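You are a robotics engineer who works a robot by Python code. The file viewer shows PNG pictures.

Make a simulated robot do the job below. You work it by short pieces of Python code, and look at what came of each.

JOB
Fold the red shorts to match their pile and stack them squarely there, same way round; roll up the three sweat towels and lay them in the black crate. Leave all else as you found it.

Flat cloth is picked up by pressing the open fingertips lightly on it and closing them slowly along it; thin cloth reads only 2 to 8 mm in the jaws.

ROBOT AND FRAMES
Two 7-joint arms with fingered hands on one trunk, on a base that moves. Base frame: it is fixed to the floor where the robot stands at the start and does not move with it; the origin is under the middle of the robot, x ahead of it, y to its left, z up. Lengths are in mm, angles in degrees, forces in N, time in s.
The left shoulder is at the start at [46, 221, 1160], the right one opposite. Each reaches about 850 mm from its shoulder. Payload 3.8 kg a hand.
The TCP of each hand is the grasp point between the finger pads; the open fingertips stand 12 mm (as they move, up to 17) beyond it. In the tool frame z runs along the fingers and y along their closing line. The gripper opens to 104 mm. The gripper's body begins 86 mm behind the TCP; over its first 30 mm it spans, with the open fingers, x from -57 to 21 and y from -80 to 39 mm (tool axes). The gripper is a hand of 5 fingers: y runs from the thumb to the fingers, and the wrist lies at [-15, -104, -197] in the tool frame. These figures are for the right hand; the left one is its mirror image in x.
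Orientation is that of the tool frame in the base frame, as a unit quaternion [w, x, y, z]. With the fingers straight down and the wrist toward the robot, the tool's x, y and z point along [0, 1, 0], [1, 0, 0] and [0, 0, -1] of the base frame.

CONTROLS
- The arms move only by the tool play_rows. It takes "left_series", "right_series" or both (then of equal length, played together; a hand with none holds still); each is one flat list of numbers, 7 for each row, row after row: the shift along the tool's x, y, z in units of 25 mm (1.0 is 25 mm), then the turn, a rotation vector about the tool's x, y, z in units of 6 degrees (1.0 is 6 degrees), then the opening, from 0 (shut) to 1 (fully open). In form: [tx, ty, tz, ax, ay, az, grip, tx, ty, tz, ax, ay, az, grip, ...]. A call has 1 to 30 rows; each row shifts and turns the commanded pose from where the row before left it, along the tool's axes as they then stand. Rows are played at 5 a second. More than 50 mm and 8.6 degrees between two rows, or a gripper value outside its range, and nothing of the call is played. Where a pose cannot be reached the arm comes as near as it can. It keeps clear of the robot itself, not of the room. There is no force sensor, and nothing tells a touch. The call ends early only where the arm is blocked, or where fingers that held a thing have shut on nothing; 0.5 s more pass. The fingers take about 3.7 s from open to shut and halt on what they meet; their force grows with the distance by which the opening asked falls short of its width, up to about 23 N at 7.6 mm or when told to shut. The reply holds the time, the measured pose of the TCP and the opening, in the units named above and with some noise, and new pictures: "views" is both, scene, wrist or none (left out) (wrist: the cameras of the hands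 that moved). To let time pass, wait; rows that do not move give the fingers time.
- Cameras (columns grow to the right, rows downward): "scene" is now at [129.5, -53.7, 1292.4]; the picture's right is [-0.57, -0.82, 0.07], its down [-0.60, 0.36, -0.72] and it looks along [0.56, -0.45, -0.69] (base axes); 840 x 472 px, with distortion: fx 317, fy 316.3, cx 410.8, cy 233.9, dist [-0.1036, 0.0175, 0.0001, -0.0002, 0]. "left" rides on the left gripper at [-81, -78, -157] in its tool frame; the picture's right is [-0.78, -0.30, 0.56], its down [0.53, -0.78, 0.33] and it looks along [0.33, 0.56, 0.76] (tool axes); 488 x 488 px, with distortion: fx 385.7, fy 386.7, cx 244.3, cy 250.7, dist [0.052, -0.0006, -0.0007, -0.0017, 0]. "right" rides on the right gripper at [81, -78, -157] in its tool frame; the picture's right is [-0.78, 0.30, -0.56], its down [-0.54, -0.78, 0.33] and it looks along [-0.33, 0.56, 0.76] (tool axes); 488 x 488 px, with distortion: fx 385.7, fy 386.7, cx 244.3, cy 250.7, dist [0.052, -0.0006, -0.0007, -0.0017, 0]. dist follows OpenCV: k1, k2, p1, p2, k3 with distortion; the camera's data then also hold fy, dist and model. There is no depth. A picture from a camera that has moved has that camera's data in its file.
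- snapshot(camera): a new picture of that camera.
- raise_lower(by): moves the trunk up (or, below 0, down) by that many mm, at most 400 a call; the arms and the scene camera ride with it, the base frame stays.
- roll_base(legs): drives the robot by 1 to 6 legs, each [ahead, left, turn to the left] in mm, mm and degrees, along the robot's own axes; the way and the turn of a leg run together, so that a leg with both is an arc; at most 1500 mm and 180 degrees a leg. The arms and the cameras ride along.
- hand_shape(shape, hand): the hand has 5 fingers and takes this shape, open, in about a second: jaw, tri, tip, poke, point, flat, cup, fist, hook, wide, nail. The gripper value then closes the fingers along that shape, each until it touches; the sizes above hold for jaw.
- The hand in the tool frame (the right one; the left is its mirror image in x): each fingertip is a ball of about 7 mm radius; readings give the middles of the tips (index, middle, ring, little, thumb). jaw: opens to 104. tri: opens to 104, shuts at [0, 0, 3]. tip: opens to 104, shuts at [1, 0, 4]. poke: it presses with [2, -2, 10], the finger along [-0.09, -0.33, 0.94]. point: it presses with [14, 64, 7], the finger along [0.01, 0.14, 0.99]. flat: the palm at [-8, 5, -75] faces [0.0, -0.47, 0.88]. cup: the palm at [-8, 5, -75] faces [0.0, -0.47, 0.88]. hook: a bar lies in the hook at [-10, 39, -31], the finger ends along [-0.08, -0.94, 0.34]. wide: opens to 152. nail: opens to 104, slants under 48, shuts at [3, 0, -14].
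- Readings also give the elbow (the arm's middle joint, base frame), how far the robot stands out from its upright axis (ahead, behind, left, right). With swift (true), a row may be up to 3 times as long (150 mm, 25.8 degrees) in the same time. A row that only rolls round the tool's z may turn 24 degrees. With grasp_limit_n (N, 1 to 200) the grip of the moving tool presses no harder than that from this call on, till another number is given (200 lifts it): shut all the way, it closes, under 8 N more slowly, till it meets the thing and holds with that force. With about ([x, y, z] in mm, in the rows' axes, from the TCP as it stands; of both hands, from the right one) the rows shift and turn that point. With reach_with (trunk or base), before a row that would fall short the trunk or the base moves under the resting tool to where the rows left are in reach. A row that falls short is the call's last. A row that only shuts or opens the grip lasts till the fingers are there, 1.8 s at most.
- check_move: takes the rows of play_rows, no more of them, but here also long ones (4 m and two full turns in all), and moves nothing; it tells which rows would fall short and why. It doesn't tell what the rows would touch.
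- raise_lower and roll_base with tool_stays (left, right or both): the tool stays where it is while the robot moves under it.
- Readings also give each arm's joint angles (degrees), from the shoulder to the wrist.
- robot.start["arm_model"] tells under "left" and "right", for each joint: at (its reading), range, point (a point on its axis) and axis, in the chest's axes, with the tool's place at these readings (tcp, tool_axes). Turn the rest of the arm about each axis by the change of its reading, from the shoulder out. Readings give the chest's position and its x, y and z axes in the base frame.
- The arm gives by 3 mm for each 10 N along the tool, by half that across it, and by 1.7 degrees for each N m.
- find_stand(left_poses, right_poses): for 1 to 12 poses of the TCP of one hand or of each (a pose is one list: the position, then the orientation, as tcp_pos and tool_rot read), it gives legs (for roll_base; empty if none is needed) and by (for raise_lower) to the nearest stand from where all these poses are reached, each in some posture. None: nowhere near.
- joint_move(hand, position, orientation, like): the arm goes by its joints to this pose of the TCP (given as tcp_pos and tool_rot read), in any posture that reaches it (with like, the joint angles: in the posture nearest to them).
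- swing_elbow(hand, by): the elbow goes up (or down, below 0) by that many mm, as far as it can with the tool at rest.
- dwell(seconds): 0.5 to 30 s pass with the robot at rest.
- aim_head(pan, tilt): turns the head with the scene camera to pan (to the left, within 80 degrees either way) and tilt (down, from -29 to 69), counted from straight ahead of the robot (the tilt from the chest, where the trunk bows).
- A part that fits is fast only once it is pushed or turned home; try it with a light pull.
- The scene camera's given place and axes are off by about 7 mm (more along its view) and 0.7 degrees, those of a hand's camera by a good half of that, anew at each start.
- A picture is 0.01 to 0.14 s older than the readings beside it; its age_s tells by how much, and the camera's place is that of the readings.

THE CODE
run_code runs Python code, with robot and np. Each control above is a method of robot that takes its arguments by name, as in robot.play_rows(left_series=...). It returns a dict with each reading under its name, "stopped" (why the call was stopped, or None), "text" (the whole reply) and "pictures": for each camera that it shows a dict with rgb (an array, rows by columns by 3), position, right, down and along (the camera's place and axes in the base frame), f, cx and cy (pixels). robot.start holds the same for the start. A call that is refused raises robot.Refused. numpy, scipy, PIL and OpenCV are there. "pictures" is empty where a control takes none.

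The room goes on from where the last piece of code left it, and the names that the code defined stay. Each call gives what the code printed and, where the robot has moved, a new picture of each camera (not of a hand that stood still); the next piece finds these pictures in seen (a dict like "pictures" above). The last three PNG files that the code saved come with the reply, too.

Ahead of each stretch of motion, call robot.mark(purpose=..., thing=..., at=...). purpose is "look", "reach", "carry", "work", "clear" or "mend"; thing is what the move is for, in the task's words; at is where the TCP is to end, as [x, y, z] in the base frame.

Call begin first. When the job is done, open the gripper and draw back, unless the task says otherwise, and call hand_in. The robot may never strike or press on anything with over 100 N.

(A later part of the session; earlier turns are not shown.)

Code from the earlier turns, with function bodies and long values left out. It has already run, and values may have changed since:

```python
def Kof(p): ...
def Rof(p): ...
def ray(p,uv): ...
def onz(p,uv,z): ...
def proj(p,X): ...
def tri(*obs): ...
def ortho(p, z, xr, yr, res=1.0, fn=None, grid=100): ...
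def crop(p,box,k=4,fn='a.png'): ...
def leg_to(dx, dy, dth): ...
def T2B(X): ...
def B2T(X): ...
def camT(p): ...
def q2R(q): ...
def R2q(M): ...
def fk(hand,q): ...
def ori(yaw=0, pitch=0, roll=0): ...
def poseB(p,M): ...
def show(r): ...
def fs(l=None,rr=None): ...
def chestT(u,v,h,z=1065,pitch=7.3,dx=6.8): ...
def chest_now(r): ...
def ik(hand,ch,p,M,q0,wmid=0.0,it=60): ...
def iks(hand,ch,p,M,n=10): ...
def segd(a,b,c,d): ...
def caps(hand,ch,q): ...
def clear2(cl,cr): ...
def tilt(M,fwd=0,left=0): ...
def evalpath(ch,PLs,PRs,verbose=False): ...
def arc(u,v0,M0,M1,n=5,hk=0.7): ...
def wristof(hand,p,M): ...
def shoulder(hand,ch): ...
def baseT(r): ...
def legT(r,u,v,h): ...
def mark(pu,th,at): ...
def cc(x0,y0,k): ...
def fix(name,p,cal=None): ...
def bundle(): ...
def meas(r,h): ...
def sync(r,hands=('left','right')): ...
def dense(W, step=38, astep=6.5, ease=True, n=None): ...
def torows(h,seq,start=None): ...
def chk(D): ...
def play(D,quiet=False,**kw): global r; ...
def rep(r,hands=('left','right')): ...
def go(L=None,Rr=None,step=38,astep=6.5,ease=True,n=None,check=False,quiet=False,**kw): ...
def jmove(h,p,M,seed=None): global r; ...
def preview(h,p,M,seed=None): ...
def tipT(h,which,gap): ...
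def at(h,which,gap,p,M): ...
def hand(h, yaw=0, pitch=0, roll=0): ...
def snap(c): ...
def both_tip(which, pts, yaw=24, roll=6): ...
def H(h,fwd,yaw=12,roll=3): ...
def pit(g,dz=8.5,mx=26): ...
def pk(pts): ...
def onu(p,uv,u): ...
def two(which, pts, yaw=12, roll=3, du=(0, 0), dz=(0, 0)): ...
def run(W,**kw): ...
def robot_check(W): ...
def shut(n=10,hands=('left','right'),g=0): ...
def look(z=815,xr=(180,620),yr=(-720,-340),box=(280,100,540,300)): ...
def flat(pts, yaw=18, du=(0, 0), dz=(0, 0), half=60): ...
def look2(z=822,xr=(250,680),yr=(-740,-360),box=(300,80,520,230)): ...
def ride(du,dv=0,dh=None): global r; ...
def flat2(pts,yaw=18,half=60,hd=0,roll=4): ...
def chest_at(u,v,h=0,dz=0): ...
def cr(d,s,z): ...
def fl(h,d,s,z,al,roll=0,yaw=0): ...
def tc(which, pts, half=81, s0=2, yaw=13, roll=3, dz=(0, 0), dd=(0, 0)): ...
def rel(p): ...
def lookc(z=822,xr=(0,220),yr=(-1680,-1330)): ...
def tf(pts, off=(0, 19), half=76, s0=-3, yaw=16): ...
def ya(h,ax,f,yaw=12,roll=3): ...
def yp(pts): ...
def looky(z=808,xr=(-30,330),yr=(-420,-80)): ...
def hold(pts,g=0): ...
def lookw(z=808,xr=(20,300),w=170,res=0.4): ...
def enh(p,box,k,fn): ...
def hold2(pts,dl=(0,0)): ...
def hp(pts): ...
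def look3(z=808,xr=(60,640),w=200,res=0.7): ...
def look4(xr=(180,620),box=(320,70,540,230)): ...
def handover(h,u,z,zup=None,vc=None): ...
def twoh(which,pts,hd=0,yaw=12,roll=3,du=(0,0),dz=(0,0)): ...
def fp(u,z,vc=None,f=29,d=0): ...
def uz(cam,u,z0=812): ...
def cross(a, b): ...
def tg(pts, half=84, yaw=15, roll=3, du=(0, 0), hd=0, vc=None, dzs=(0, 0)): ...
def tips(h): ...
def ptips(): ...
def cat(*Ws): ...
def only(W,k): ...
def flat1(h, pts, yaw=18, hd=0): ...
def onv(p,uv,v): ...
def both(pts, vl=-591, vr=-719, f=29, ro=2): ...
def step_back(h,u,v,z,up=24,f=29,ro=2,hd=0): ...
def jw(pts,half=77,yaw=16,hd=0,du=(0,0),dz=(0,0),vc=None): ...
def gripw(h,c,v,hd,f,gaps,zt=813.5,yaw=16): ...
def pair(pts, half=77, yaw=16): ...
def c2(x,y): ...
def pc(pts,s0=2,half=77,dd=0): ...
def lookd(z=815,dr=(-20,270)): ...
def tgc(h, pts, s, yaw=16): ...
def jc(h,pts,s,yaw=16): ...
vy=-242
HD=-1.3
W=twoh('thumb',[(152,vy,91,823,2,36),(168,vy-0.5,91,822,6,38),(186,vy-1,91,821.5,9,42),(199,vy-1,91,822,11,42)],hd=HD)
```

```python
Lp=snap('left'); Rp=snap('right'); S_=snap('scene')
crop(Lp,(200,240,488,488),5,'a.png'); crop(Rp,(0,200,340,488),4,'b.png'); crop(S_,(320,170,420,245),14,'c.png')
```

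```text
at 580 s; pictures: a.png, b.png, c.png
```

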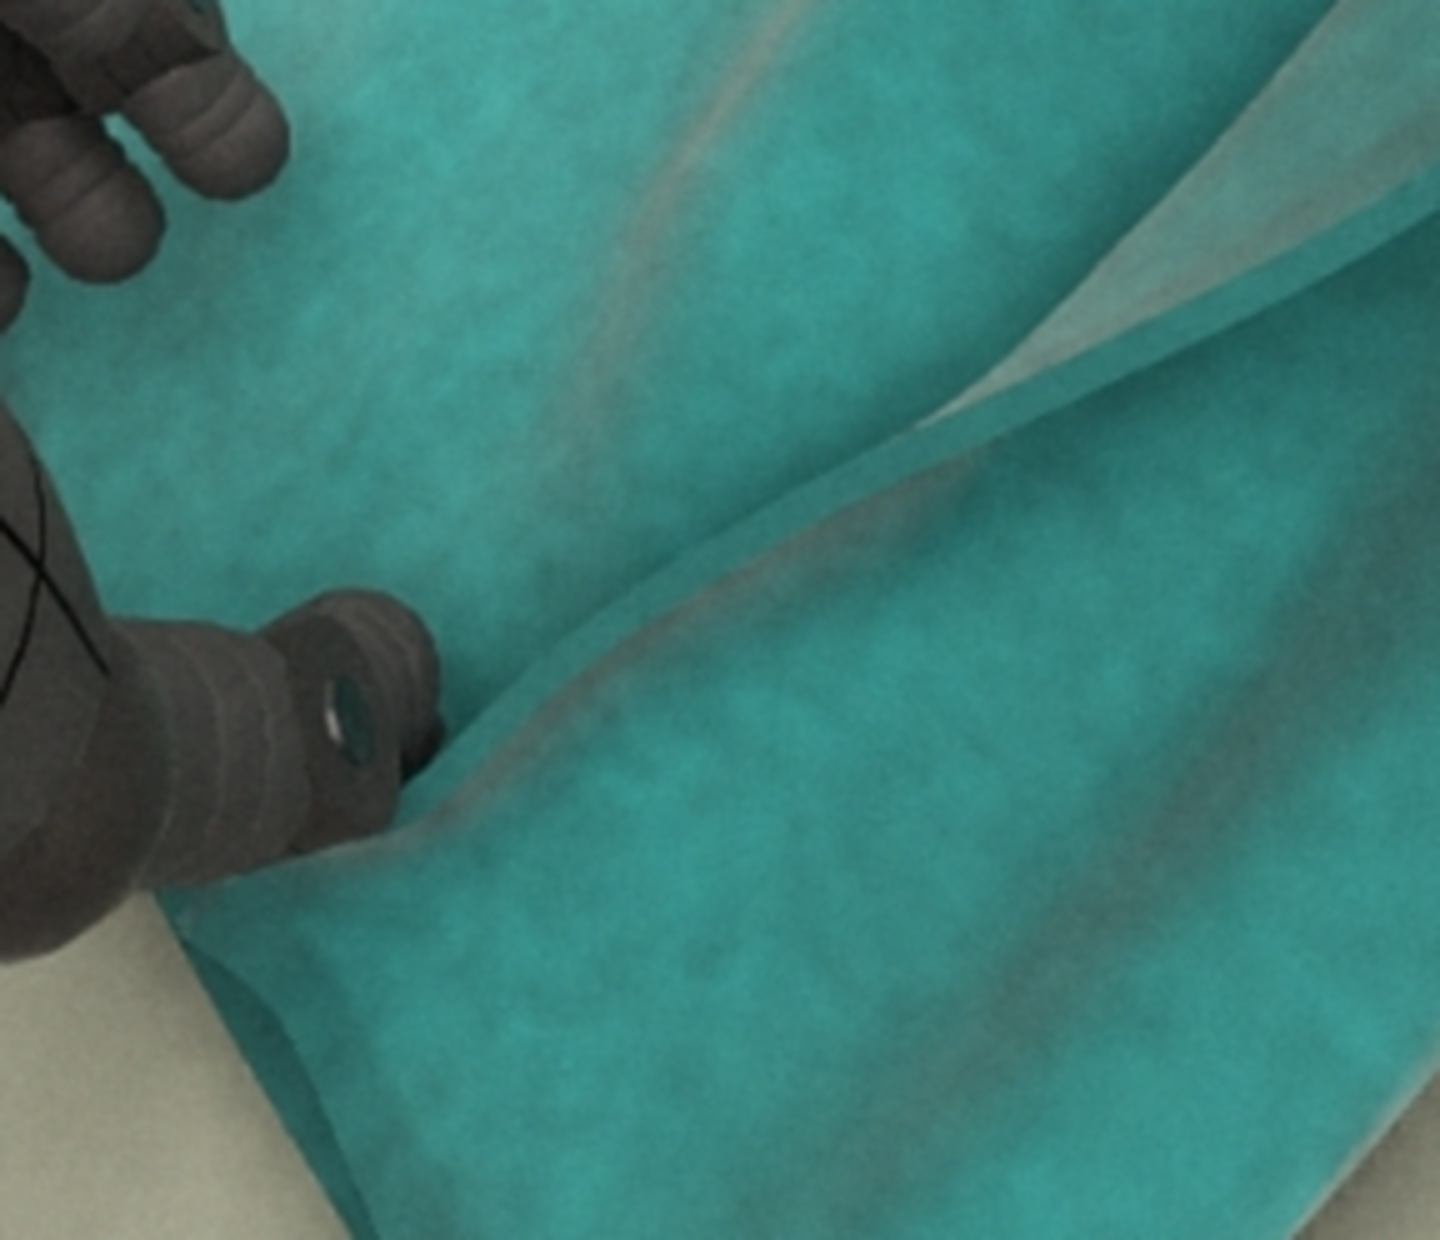

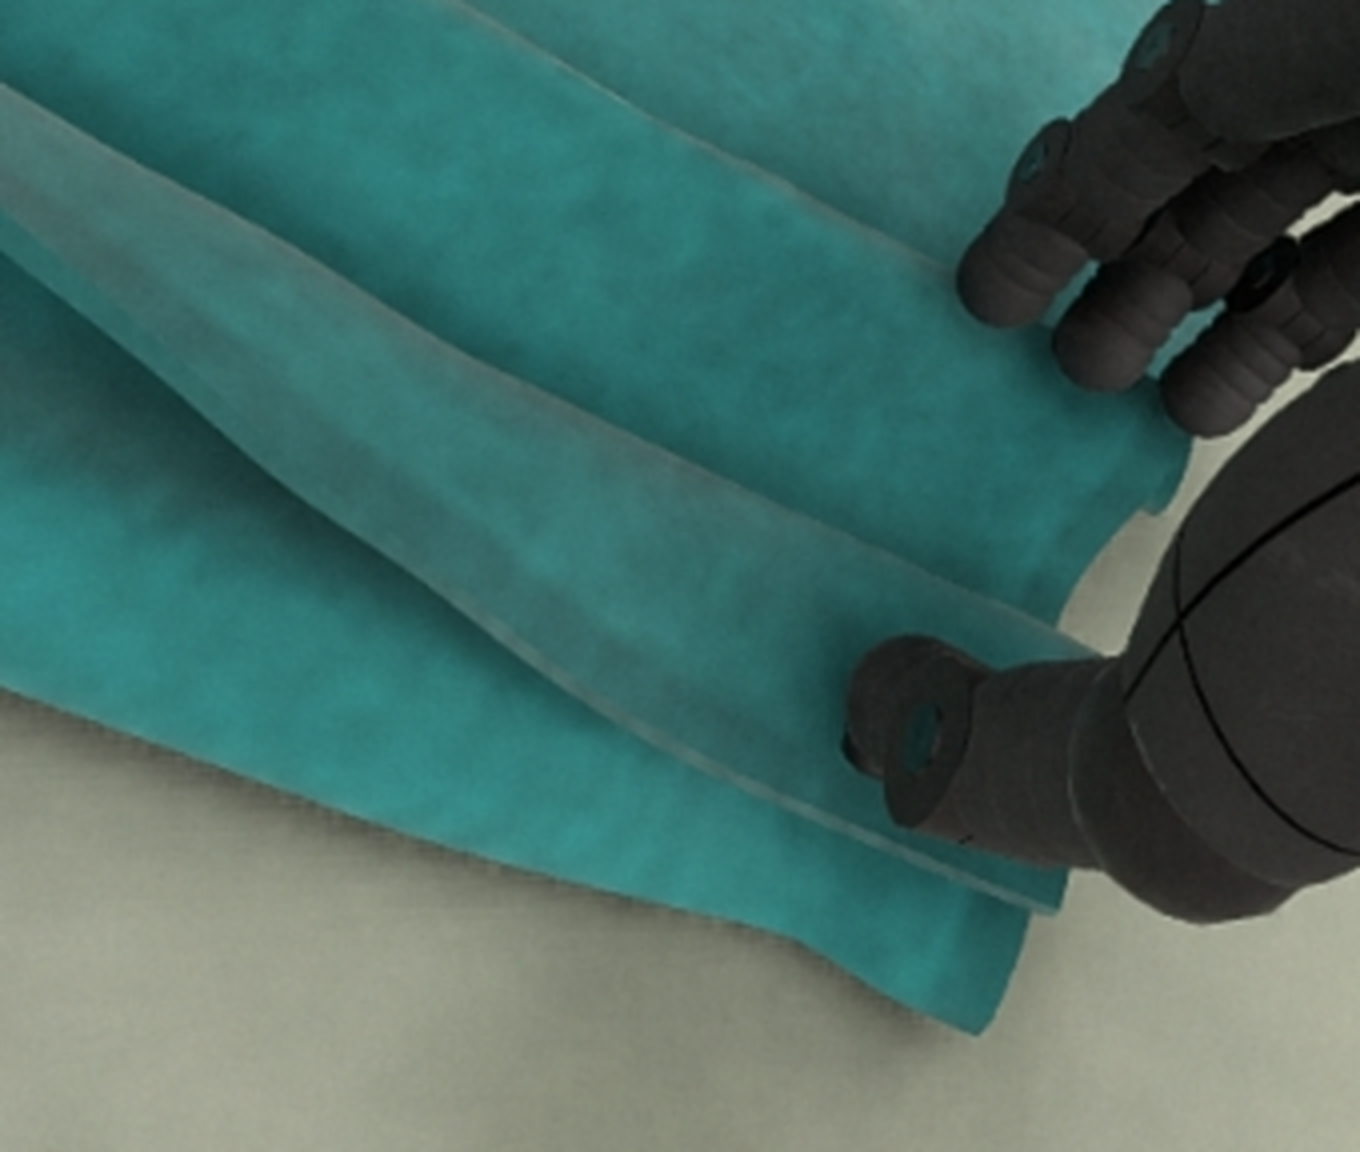

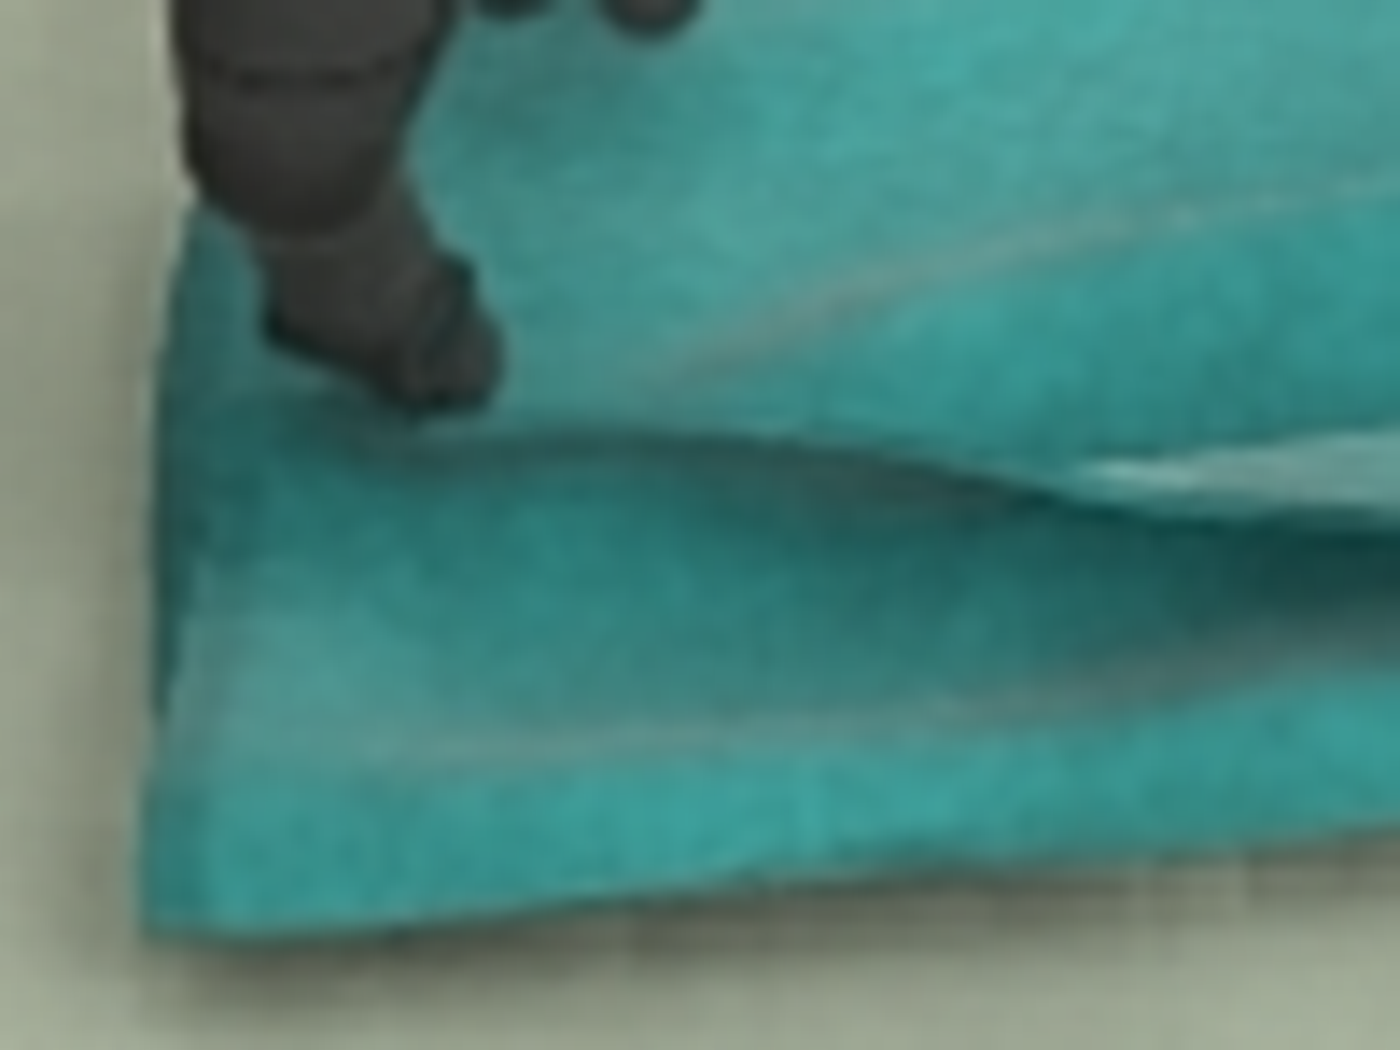

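```python
mark('mend','teal sweat towel',[176,-328,831])
Wl=twoh('thumb',[(206,vy-1,91,828,11,42),(209,vy-1,91,846,12,48),(185,vy-1,88,862,10,56),(150,vy-1,84,862,6,60)],hd=HD)
Wr=twoh('thumb',[(190,vy-1,91,822,11,42),(176,vy-1,91,822,11,42),(162,vy-1,91,822,11,42),(150,vy-1,91,822,11,42)],hd=HD)
ok=run(dict(L=Wl['L'],Rr=Wr['Rr']),step=20,astep=5); ptips()
look4((50,330),(290,120,540,280))
```

```text
left [ 186.6 -166.2  869.2] dev [-0.8  1.2  0.3] ang 0.1 gap 59.0 q [138, 44, -124, 122, 61, -50, 78] elb [ -75.  160. 1157.] tips [[-6.1, 36.5, 4.2], [11.4, 36.0, 3.9], [0.2, -36.9, 2.2]]
right [ 174.8 -328.6  829.9] dev [ 0.4  0.3 -0.4] ang 0.2 gap 41.0 q [121, 50, -115, 128, 41, -61, 86] elb [ -61. -672. 1095.] tips [[5.7, 27.6, 4.4], [-10.2, 27.7, 4.8], [0.0, -29.3, 3.0]]
t 581.9 chest z 1057.8
left thumb [ 151.1 -157.6  863.2] index [ 220.9 -180.7  868.9] mid [ 224.5 -163.5  868.6]
right thumb [ 147.  -333.9  821.5] index [ 201.1 -317.7  830.8] mid [ 204.3 -333.2  830.2]
at 582 s; pictures: scene, right, left, c.png, a.png, b.png
```

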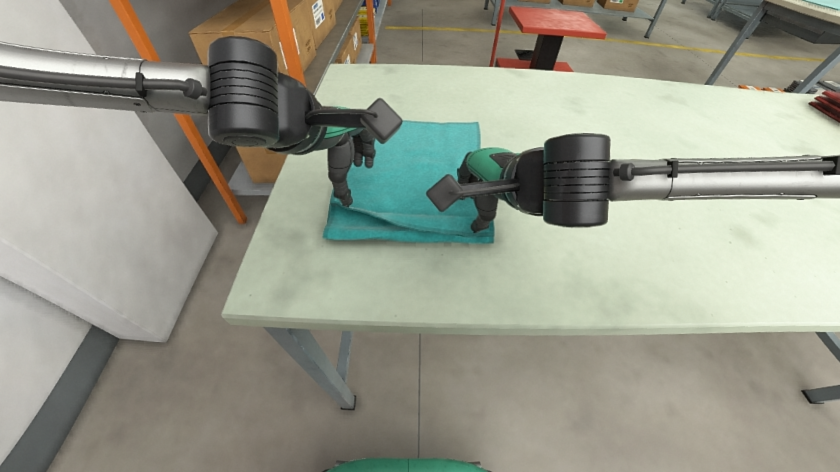

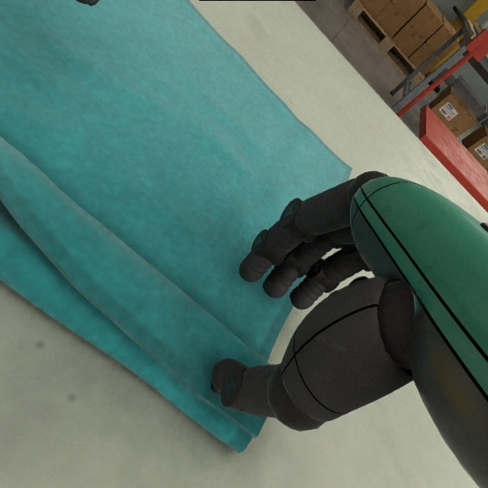

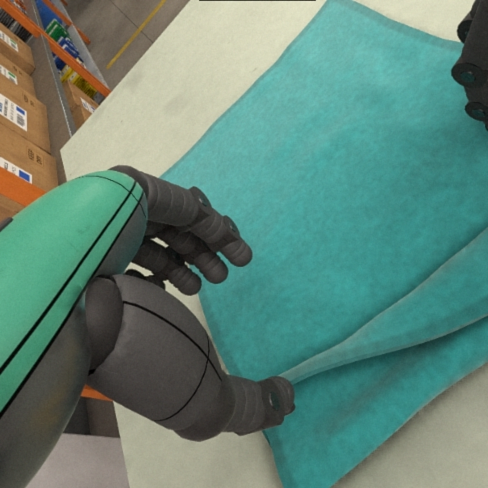

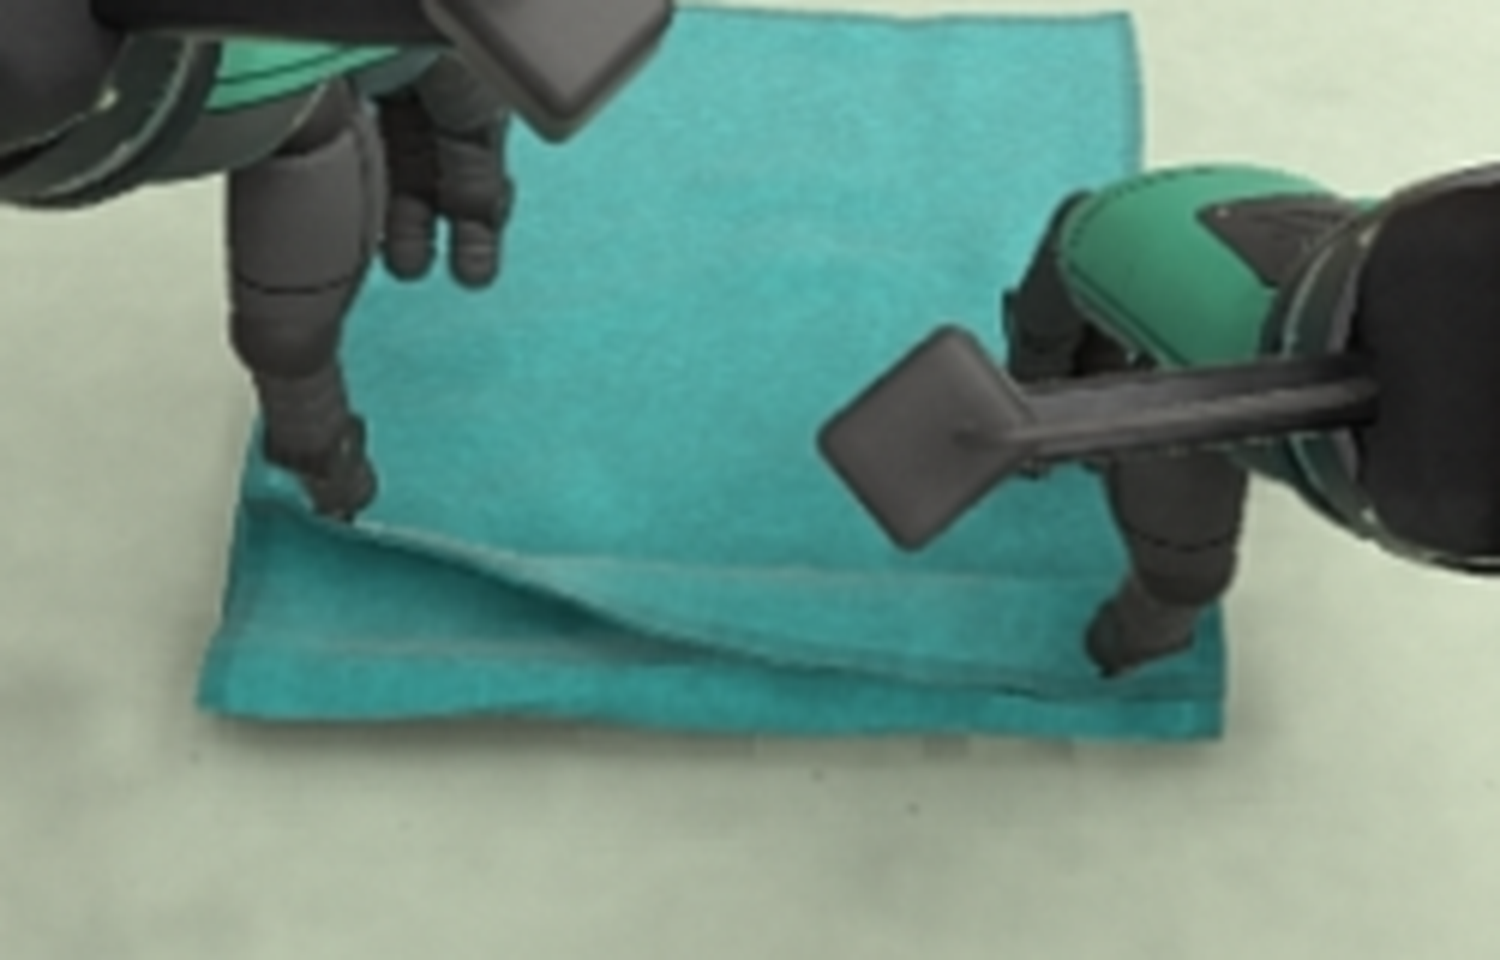

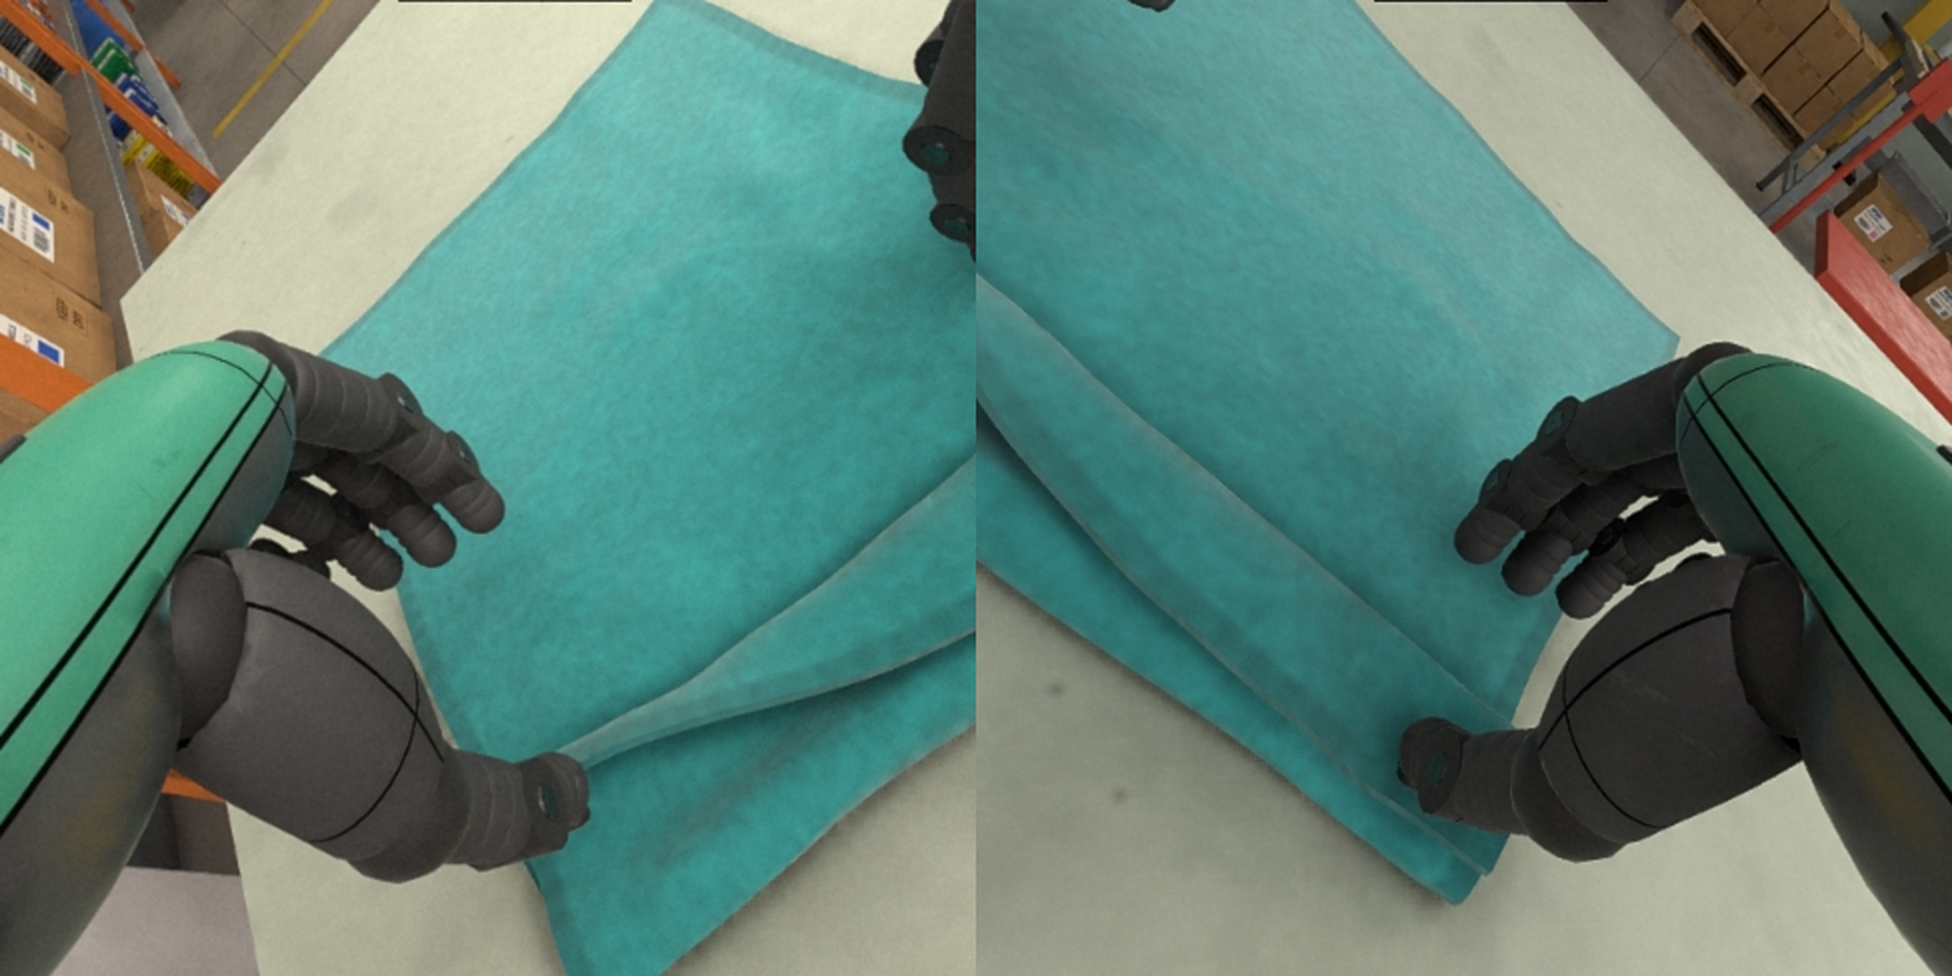

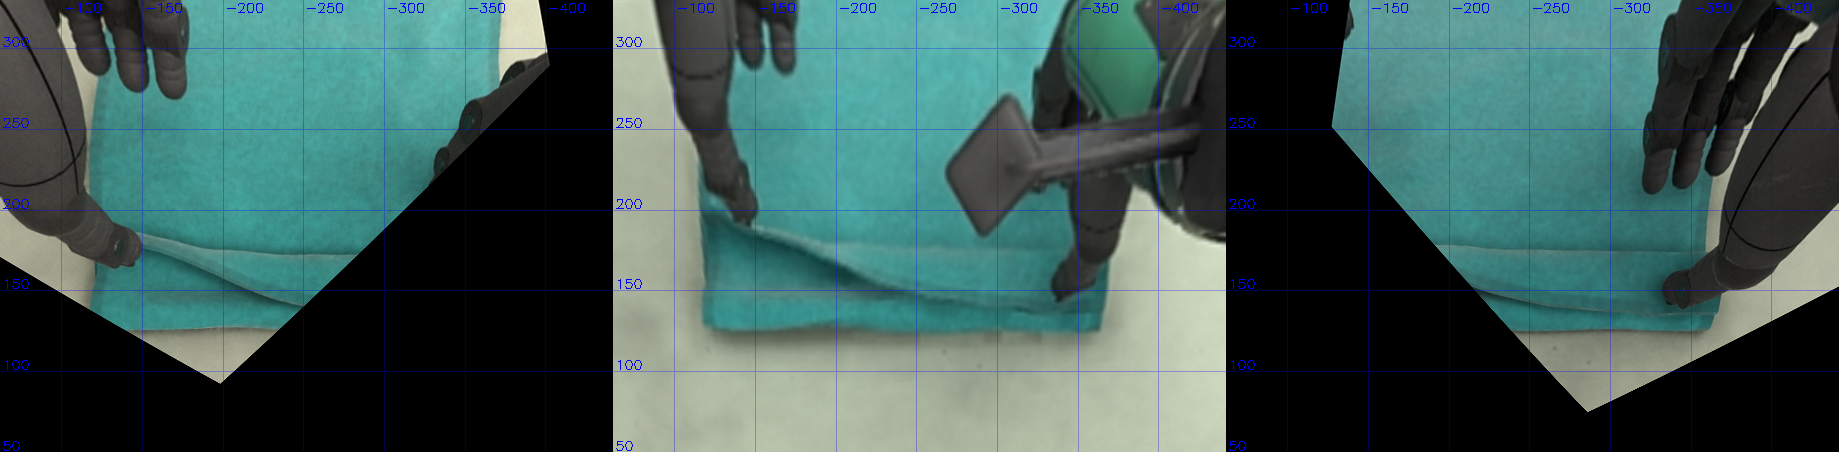

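```python
mark('mend','teal sweat towel',[141,vy,838])
Wl=tg([(143,858,200,862),(135,848,176,851),(131,838,159,840)],half=80,hd=-0.5)
Wr=tg([(146,836,198,843),(137,841,170,845),(130,837,149,841)],half=84,hd=-0.5)
ok=run(dict(L=Wl['L'],Rr=Wr['Rr']),step=20,astep=5); ptips()
look4((50,330),(290,120,540,280))
```

```text
left [ 145.  -165.   842.2] dev [-0.5  0.7  0.1] ang 0.1 gap 15.5 q [136, 47, -125, 129, 56, -52, 80] elb [ -82.  174. 1144.] tips [[-5.9, 10.7, 2.9], [11.5, 14.6, 2.9], [-1.6, -9.2, 0.5]]
right [ 137.8 -322.9  842.3] dev [-0.4  0.8  0.3] ang 0.2 gap 7.6 q [124, 52, -115, 136, 40, -63, 86] elb [ -72. -682. 1100.] tips [[5.4, 8.4, 2.5], [-9.5, 8.6, 2.2], [0.1, -1.9, 0.0]]
t 584.7 chest z 1057.5
left thumb [ 135.7 -164.1  841.1] index [ 153.8 -173.7  840.3] mid [ 162.3 -158.   839.9]
right thumb [ 136.  -323.2  841.9] index [ 144.9 -315.4  841.5] mid [ 148.8 -329.8  841.8]
at 585 s; pictures: scene, right, left, c.png, a.png, b.png
```

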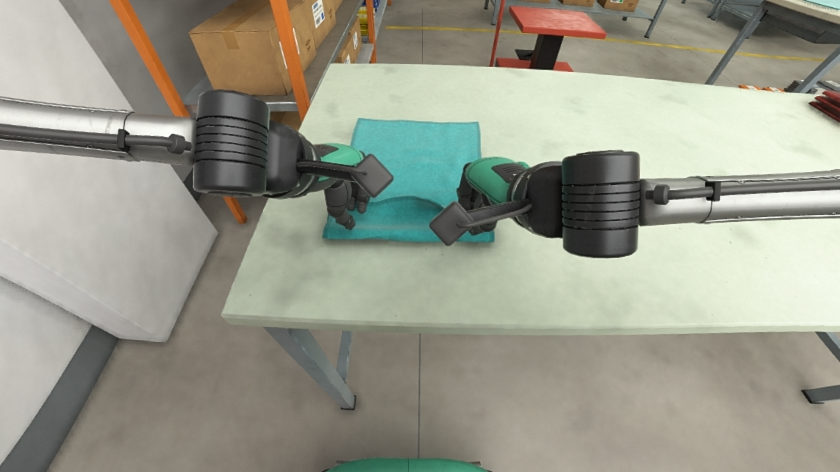

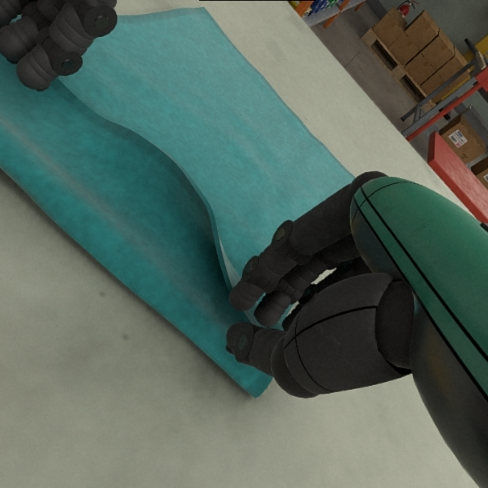

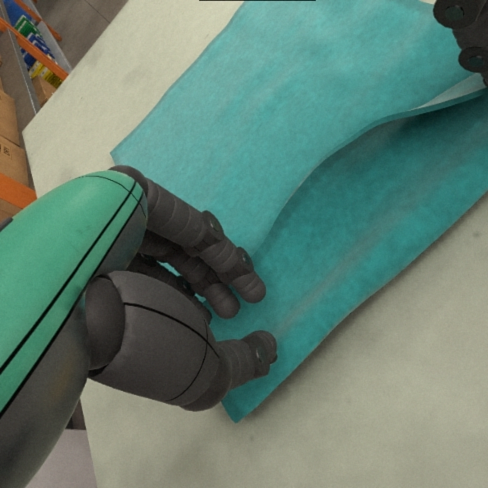

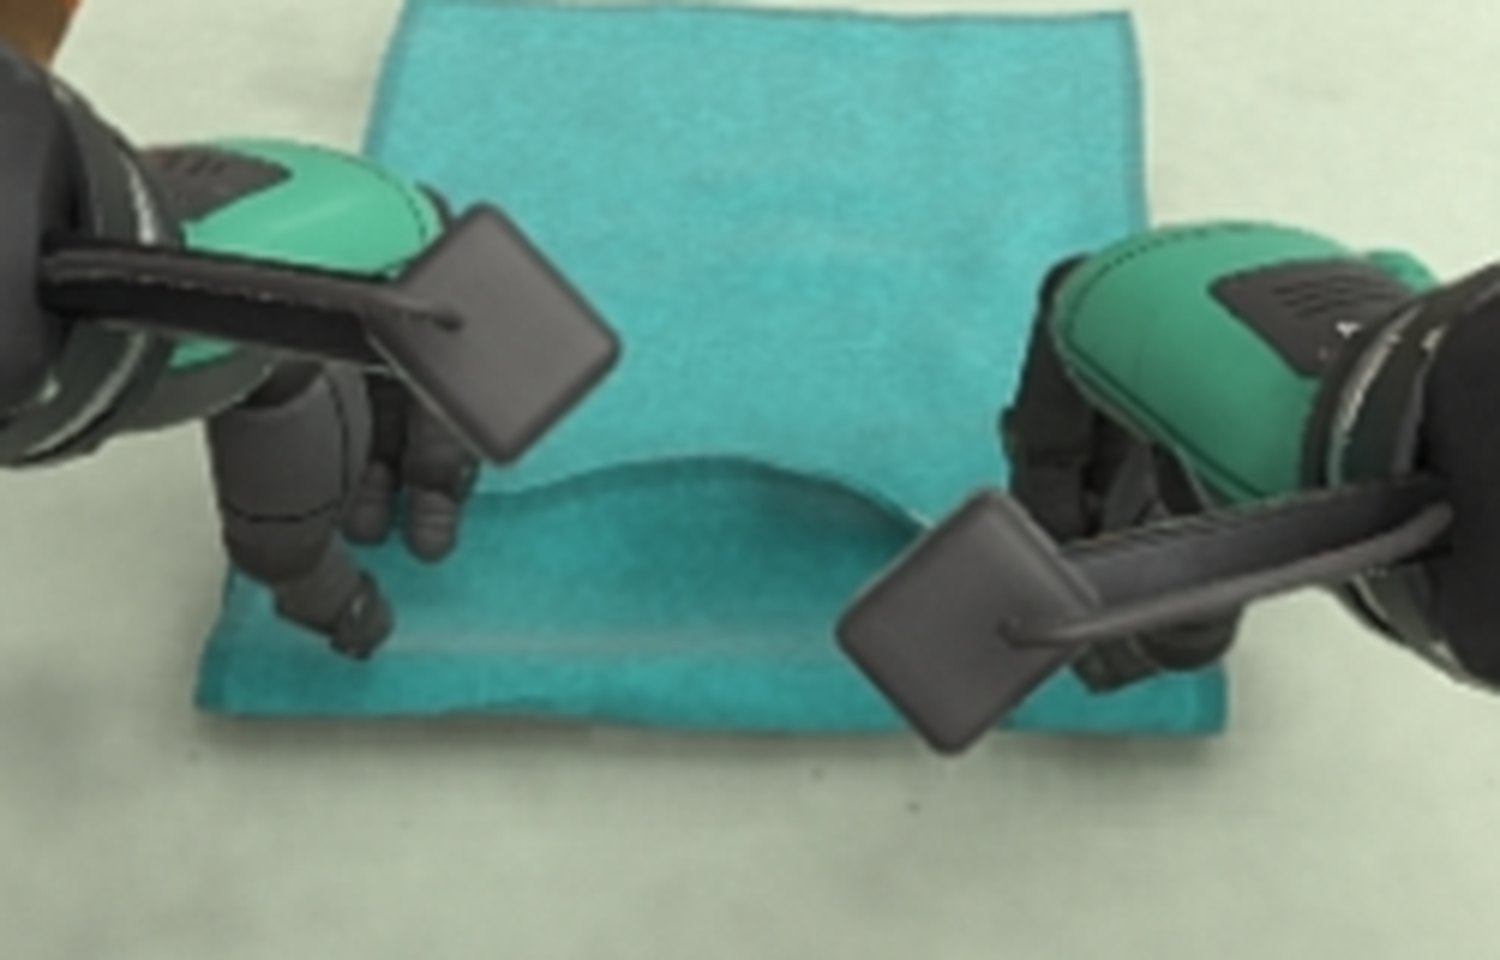

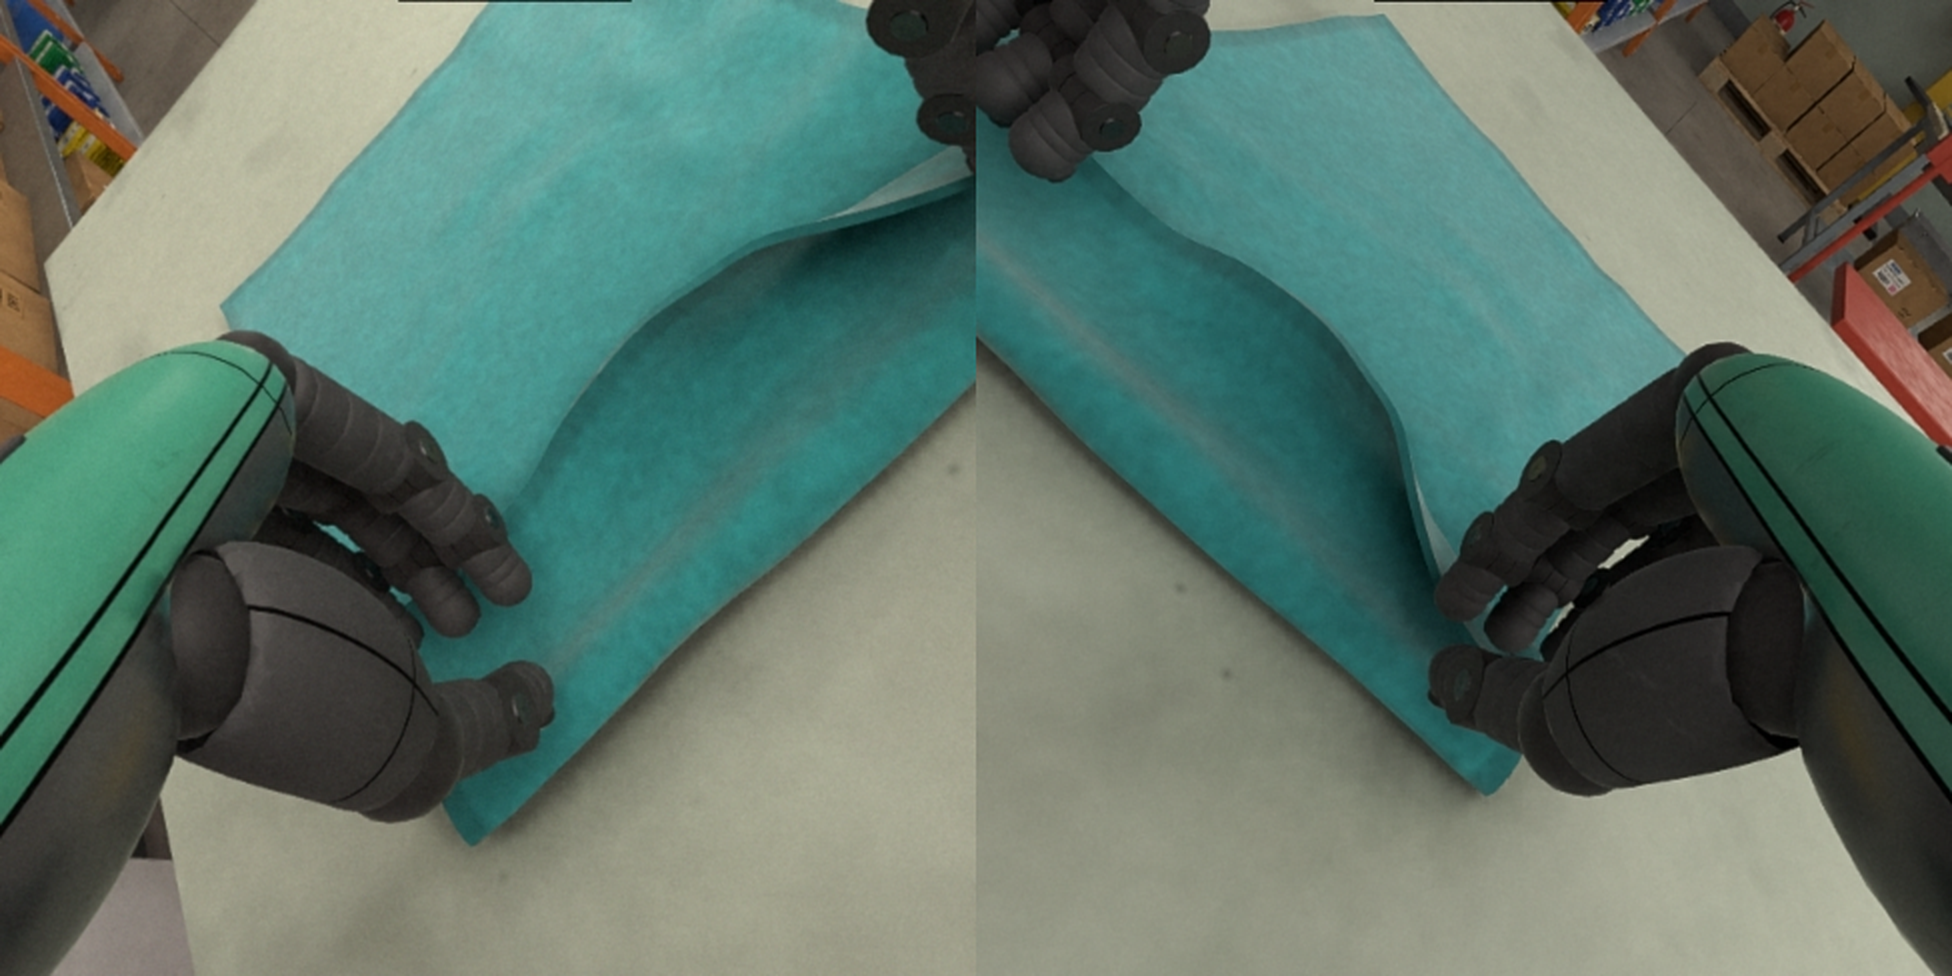

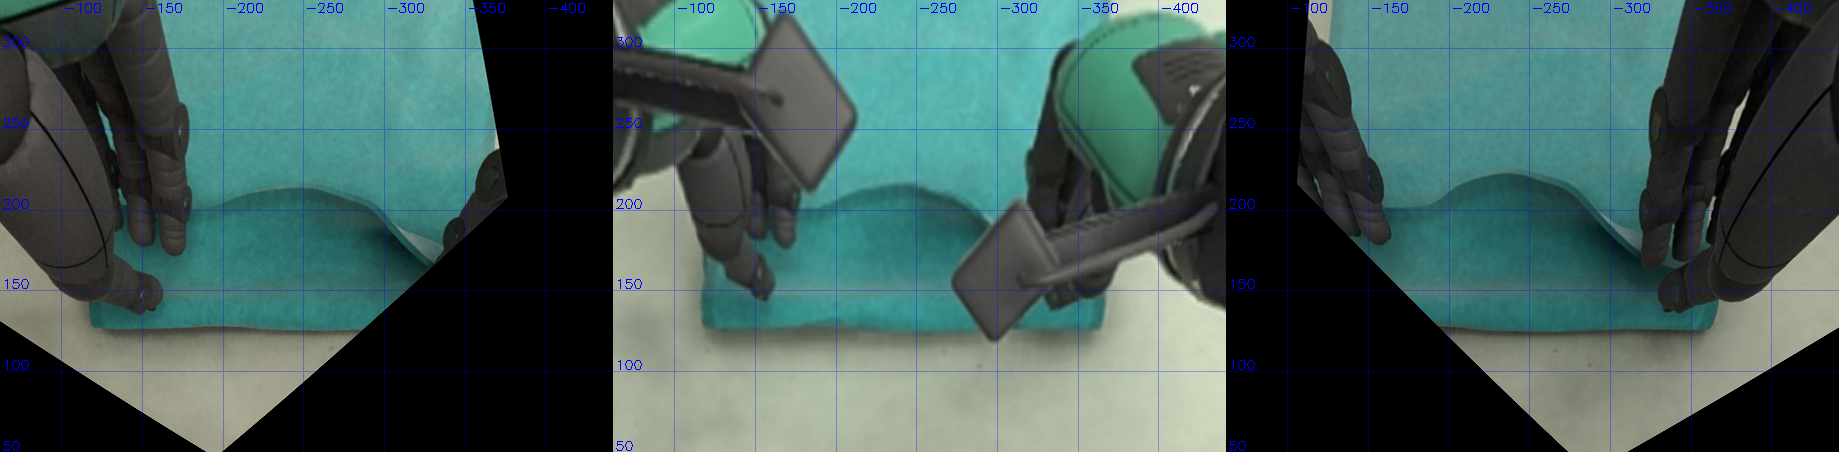

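```python
mark('work','teal sweat towel',[149,vy,848])
Wl=tg([(124,840,168,843),(116,836,177,842)],half=78,hd=-0.5)
Wr=tg([(124,850,160,861),(115,848,178,862)],half=80,hd=-0.5)
ok=run(dict(L=Wl['L'],Rr=Wr['Rr']),step=20,astep=5); ptips()
look4((50,330),(290,120,540,280))
```

```text
left [ 146.3 -171.1  842.4] dev [-0.5  1.2  0.3] ang 0.2 gap 47.9 q [137, 46, -125, 130, 54, -52, 84] elb [ -78.  168. 1146.] tips [[-6.5, 32.3, 4.7], [11.7, 31.8, 3.6], [-0.2, -32.3, 3.1]]
right [ 145.7 -313.6  858. ] dev [ 0.5  0.2 -0. ] ang 0.2 gap 51.1 q [126, 50, -114, 134, 43, -63, 86] elb [ -66. -674. 1110.] tips [[5.8, 32.8, 4.1], [-10.9, 34.4, 3.8], [-0.2, -34.5, 2.9]]
t 587.3 chest z 1056.5
left thumb [ 115.6 -162.9  836.2] index [ 176.  -186.2  841. ] mid [ 180.3 -168.5  841.6]
right thumb [ 113.8 -322.2  847.8] index [ 176.1 -299.7  860.9] mid [ 181.8 -315.5  861.7]
at 587 s; pictures: scene, right, left, c.png, a.png, b.png
```

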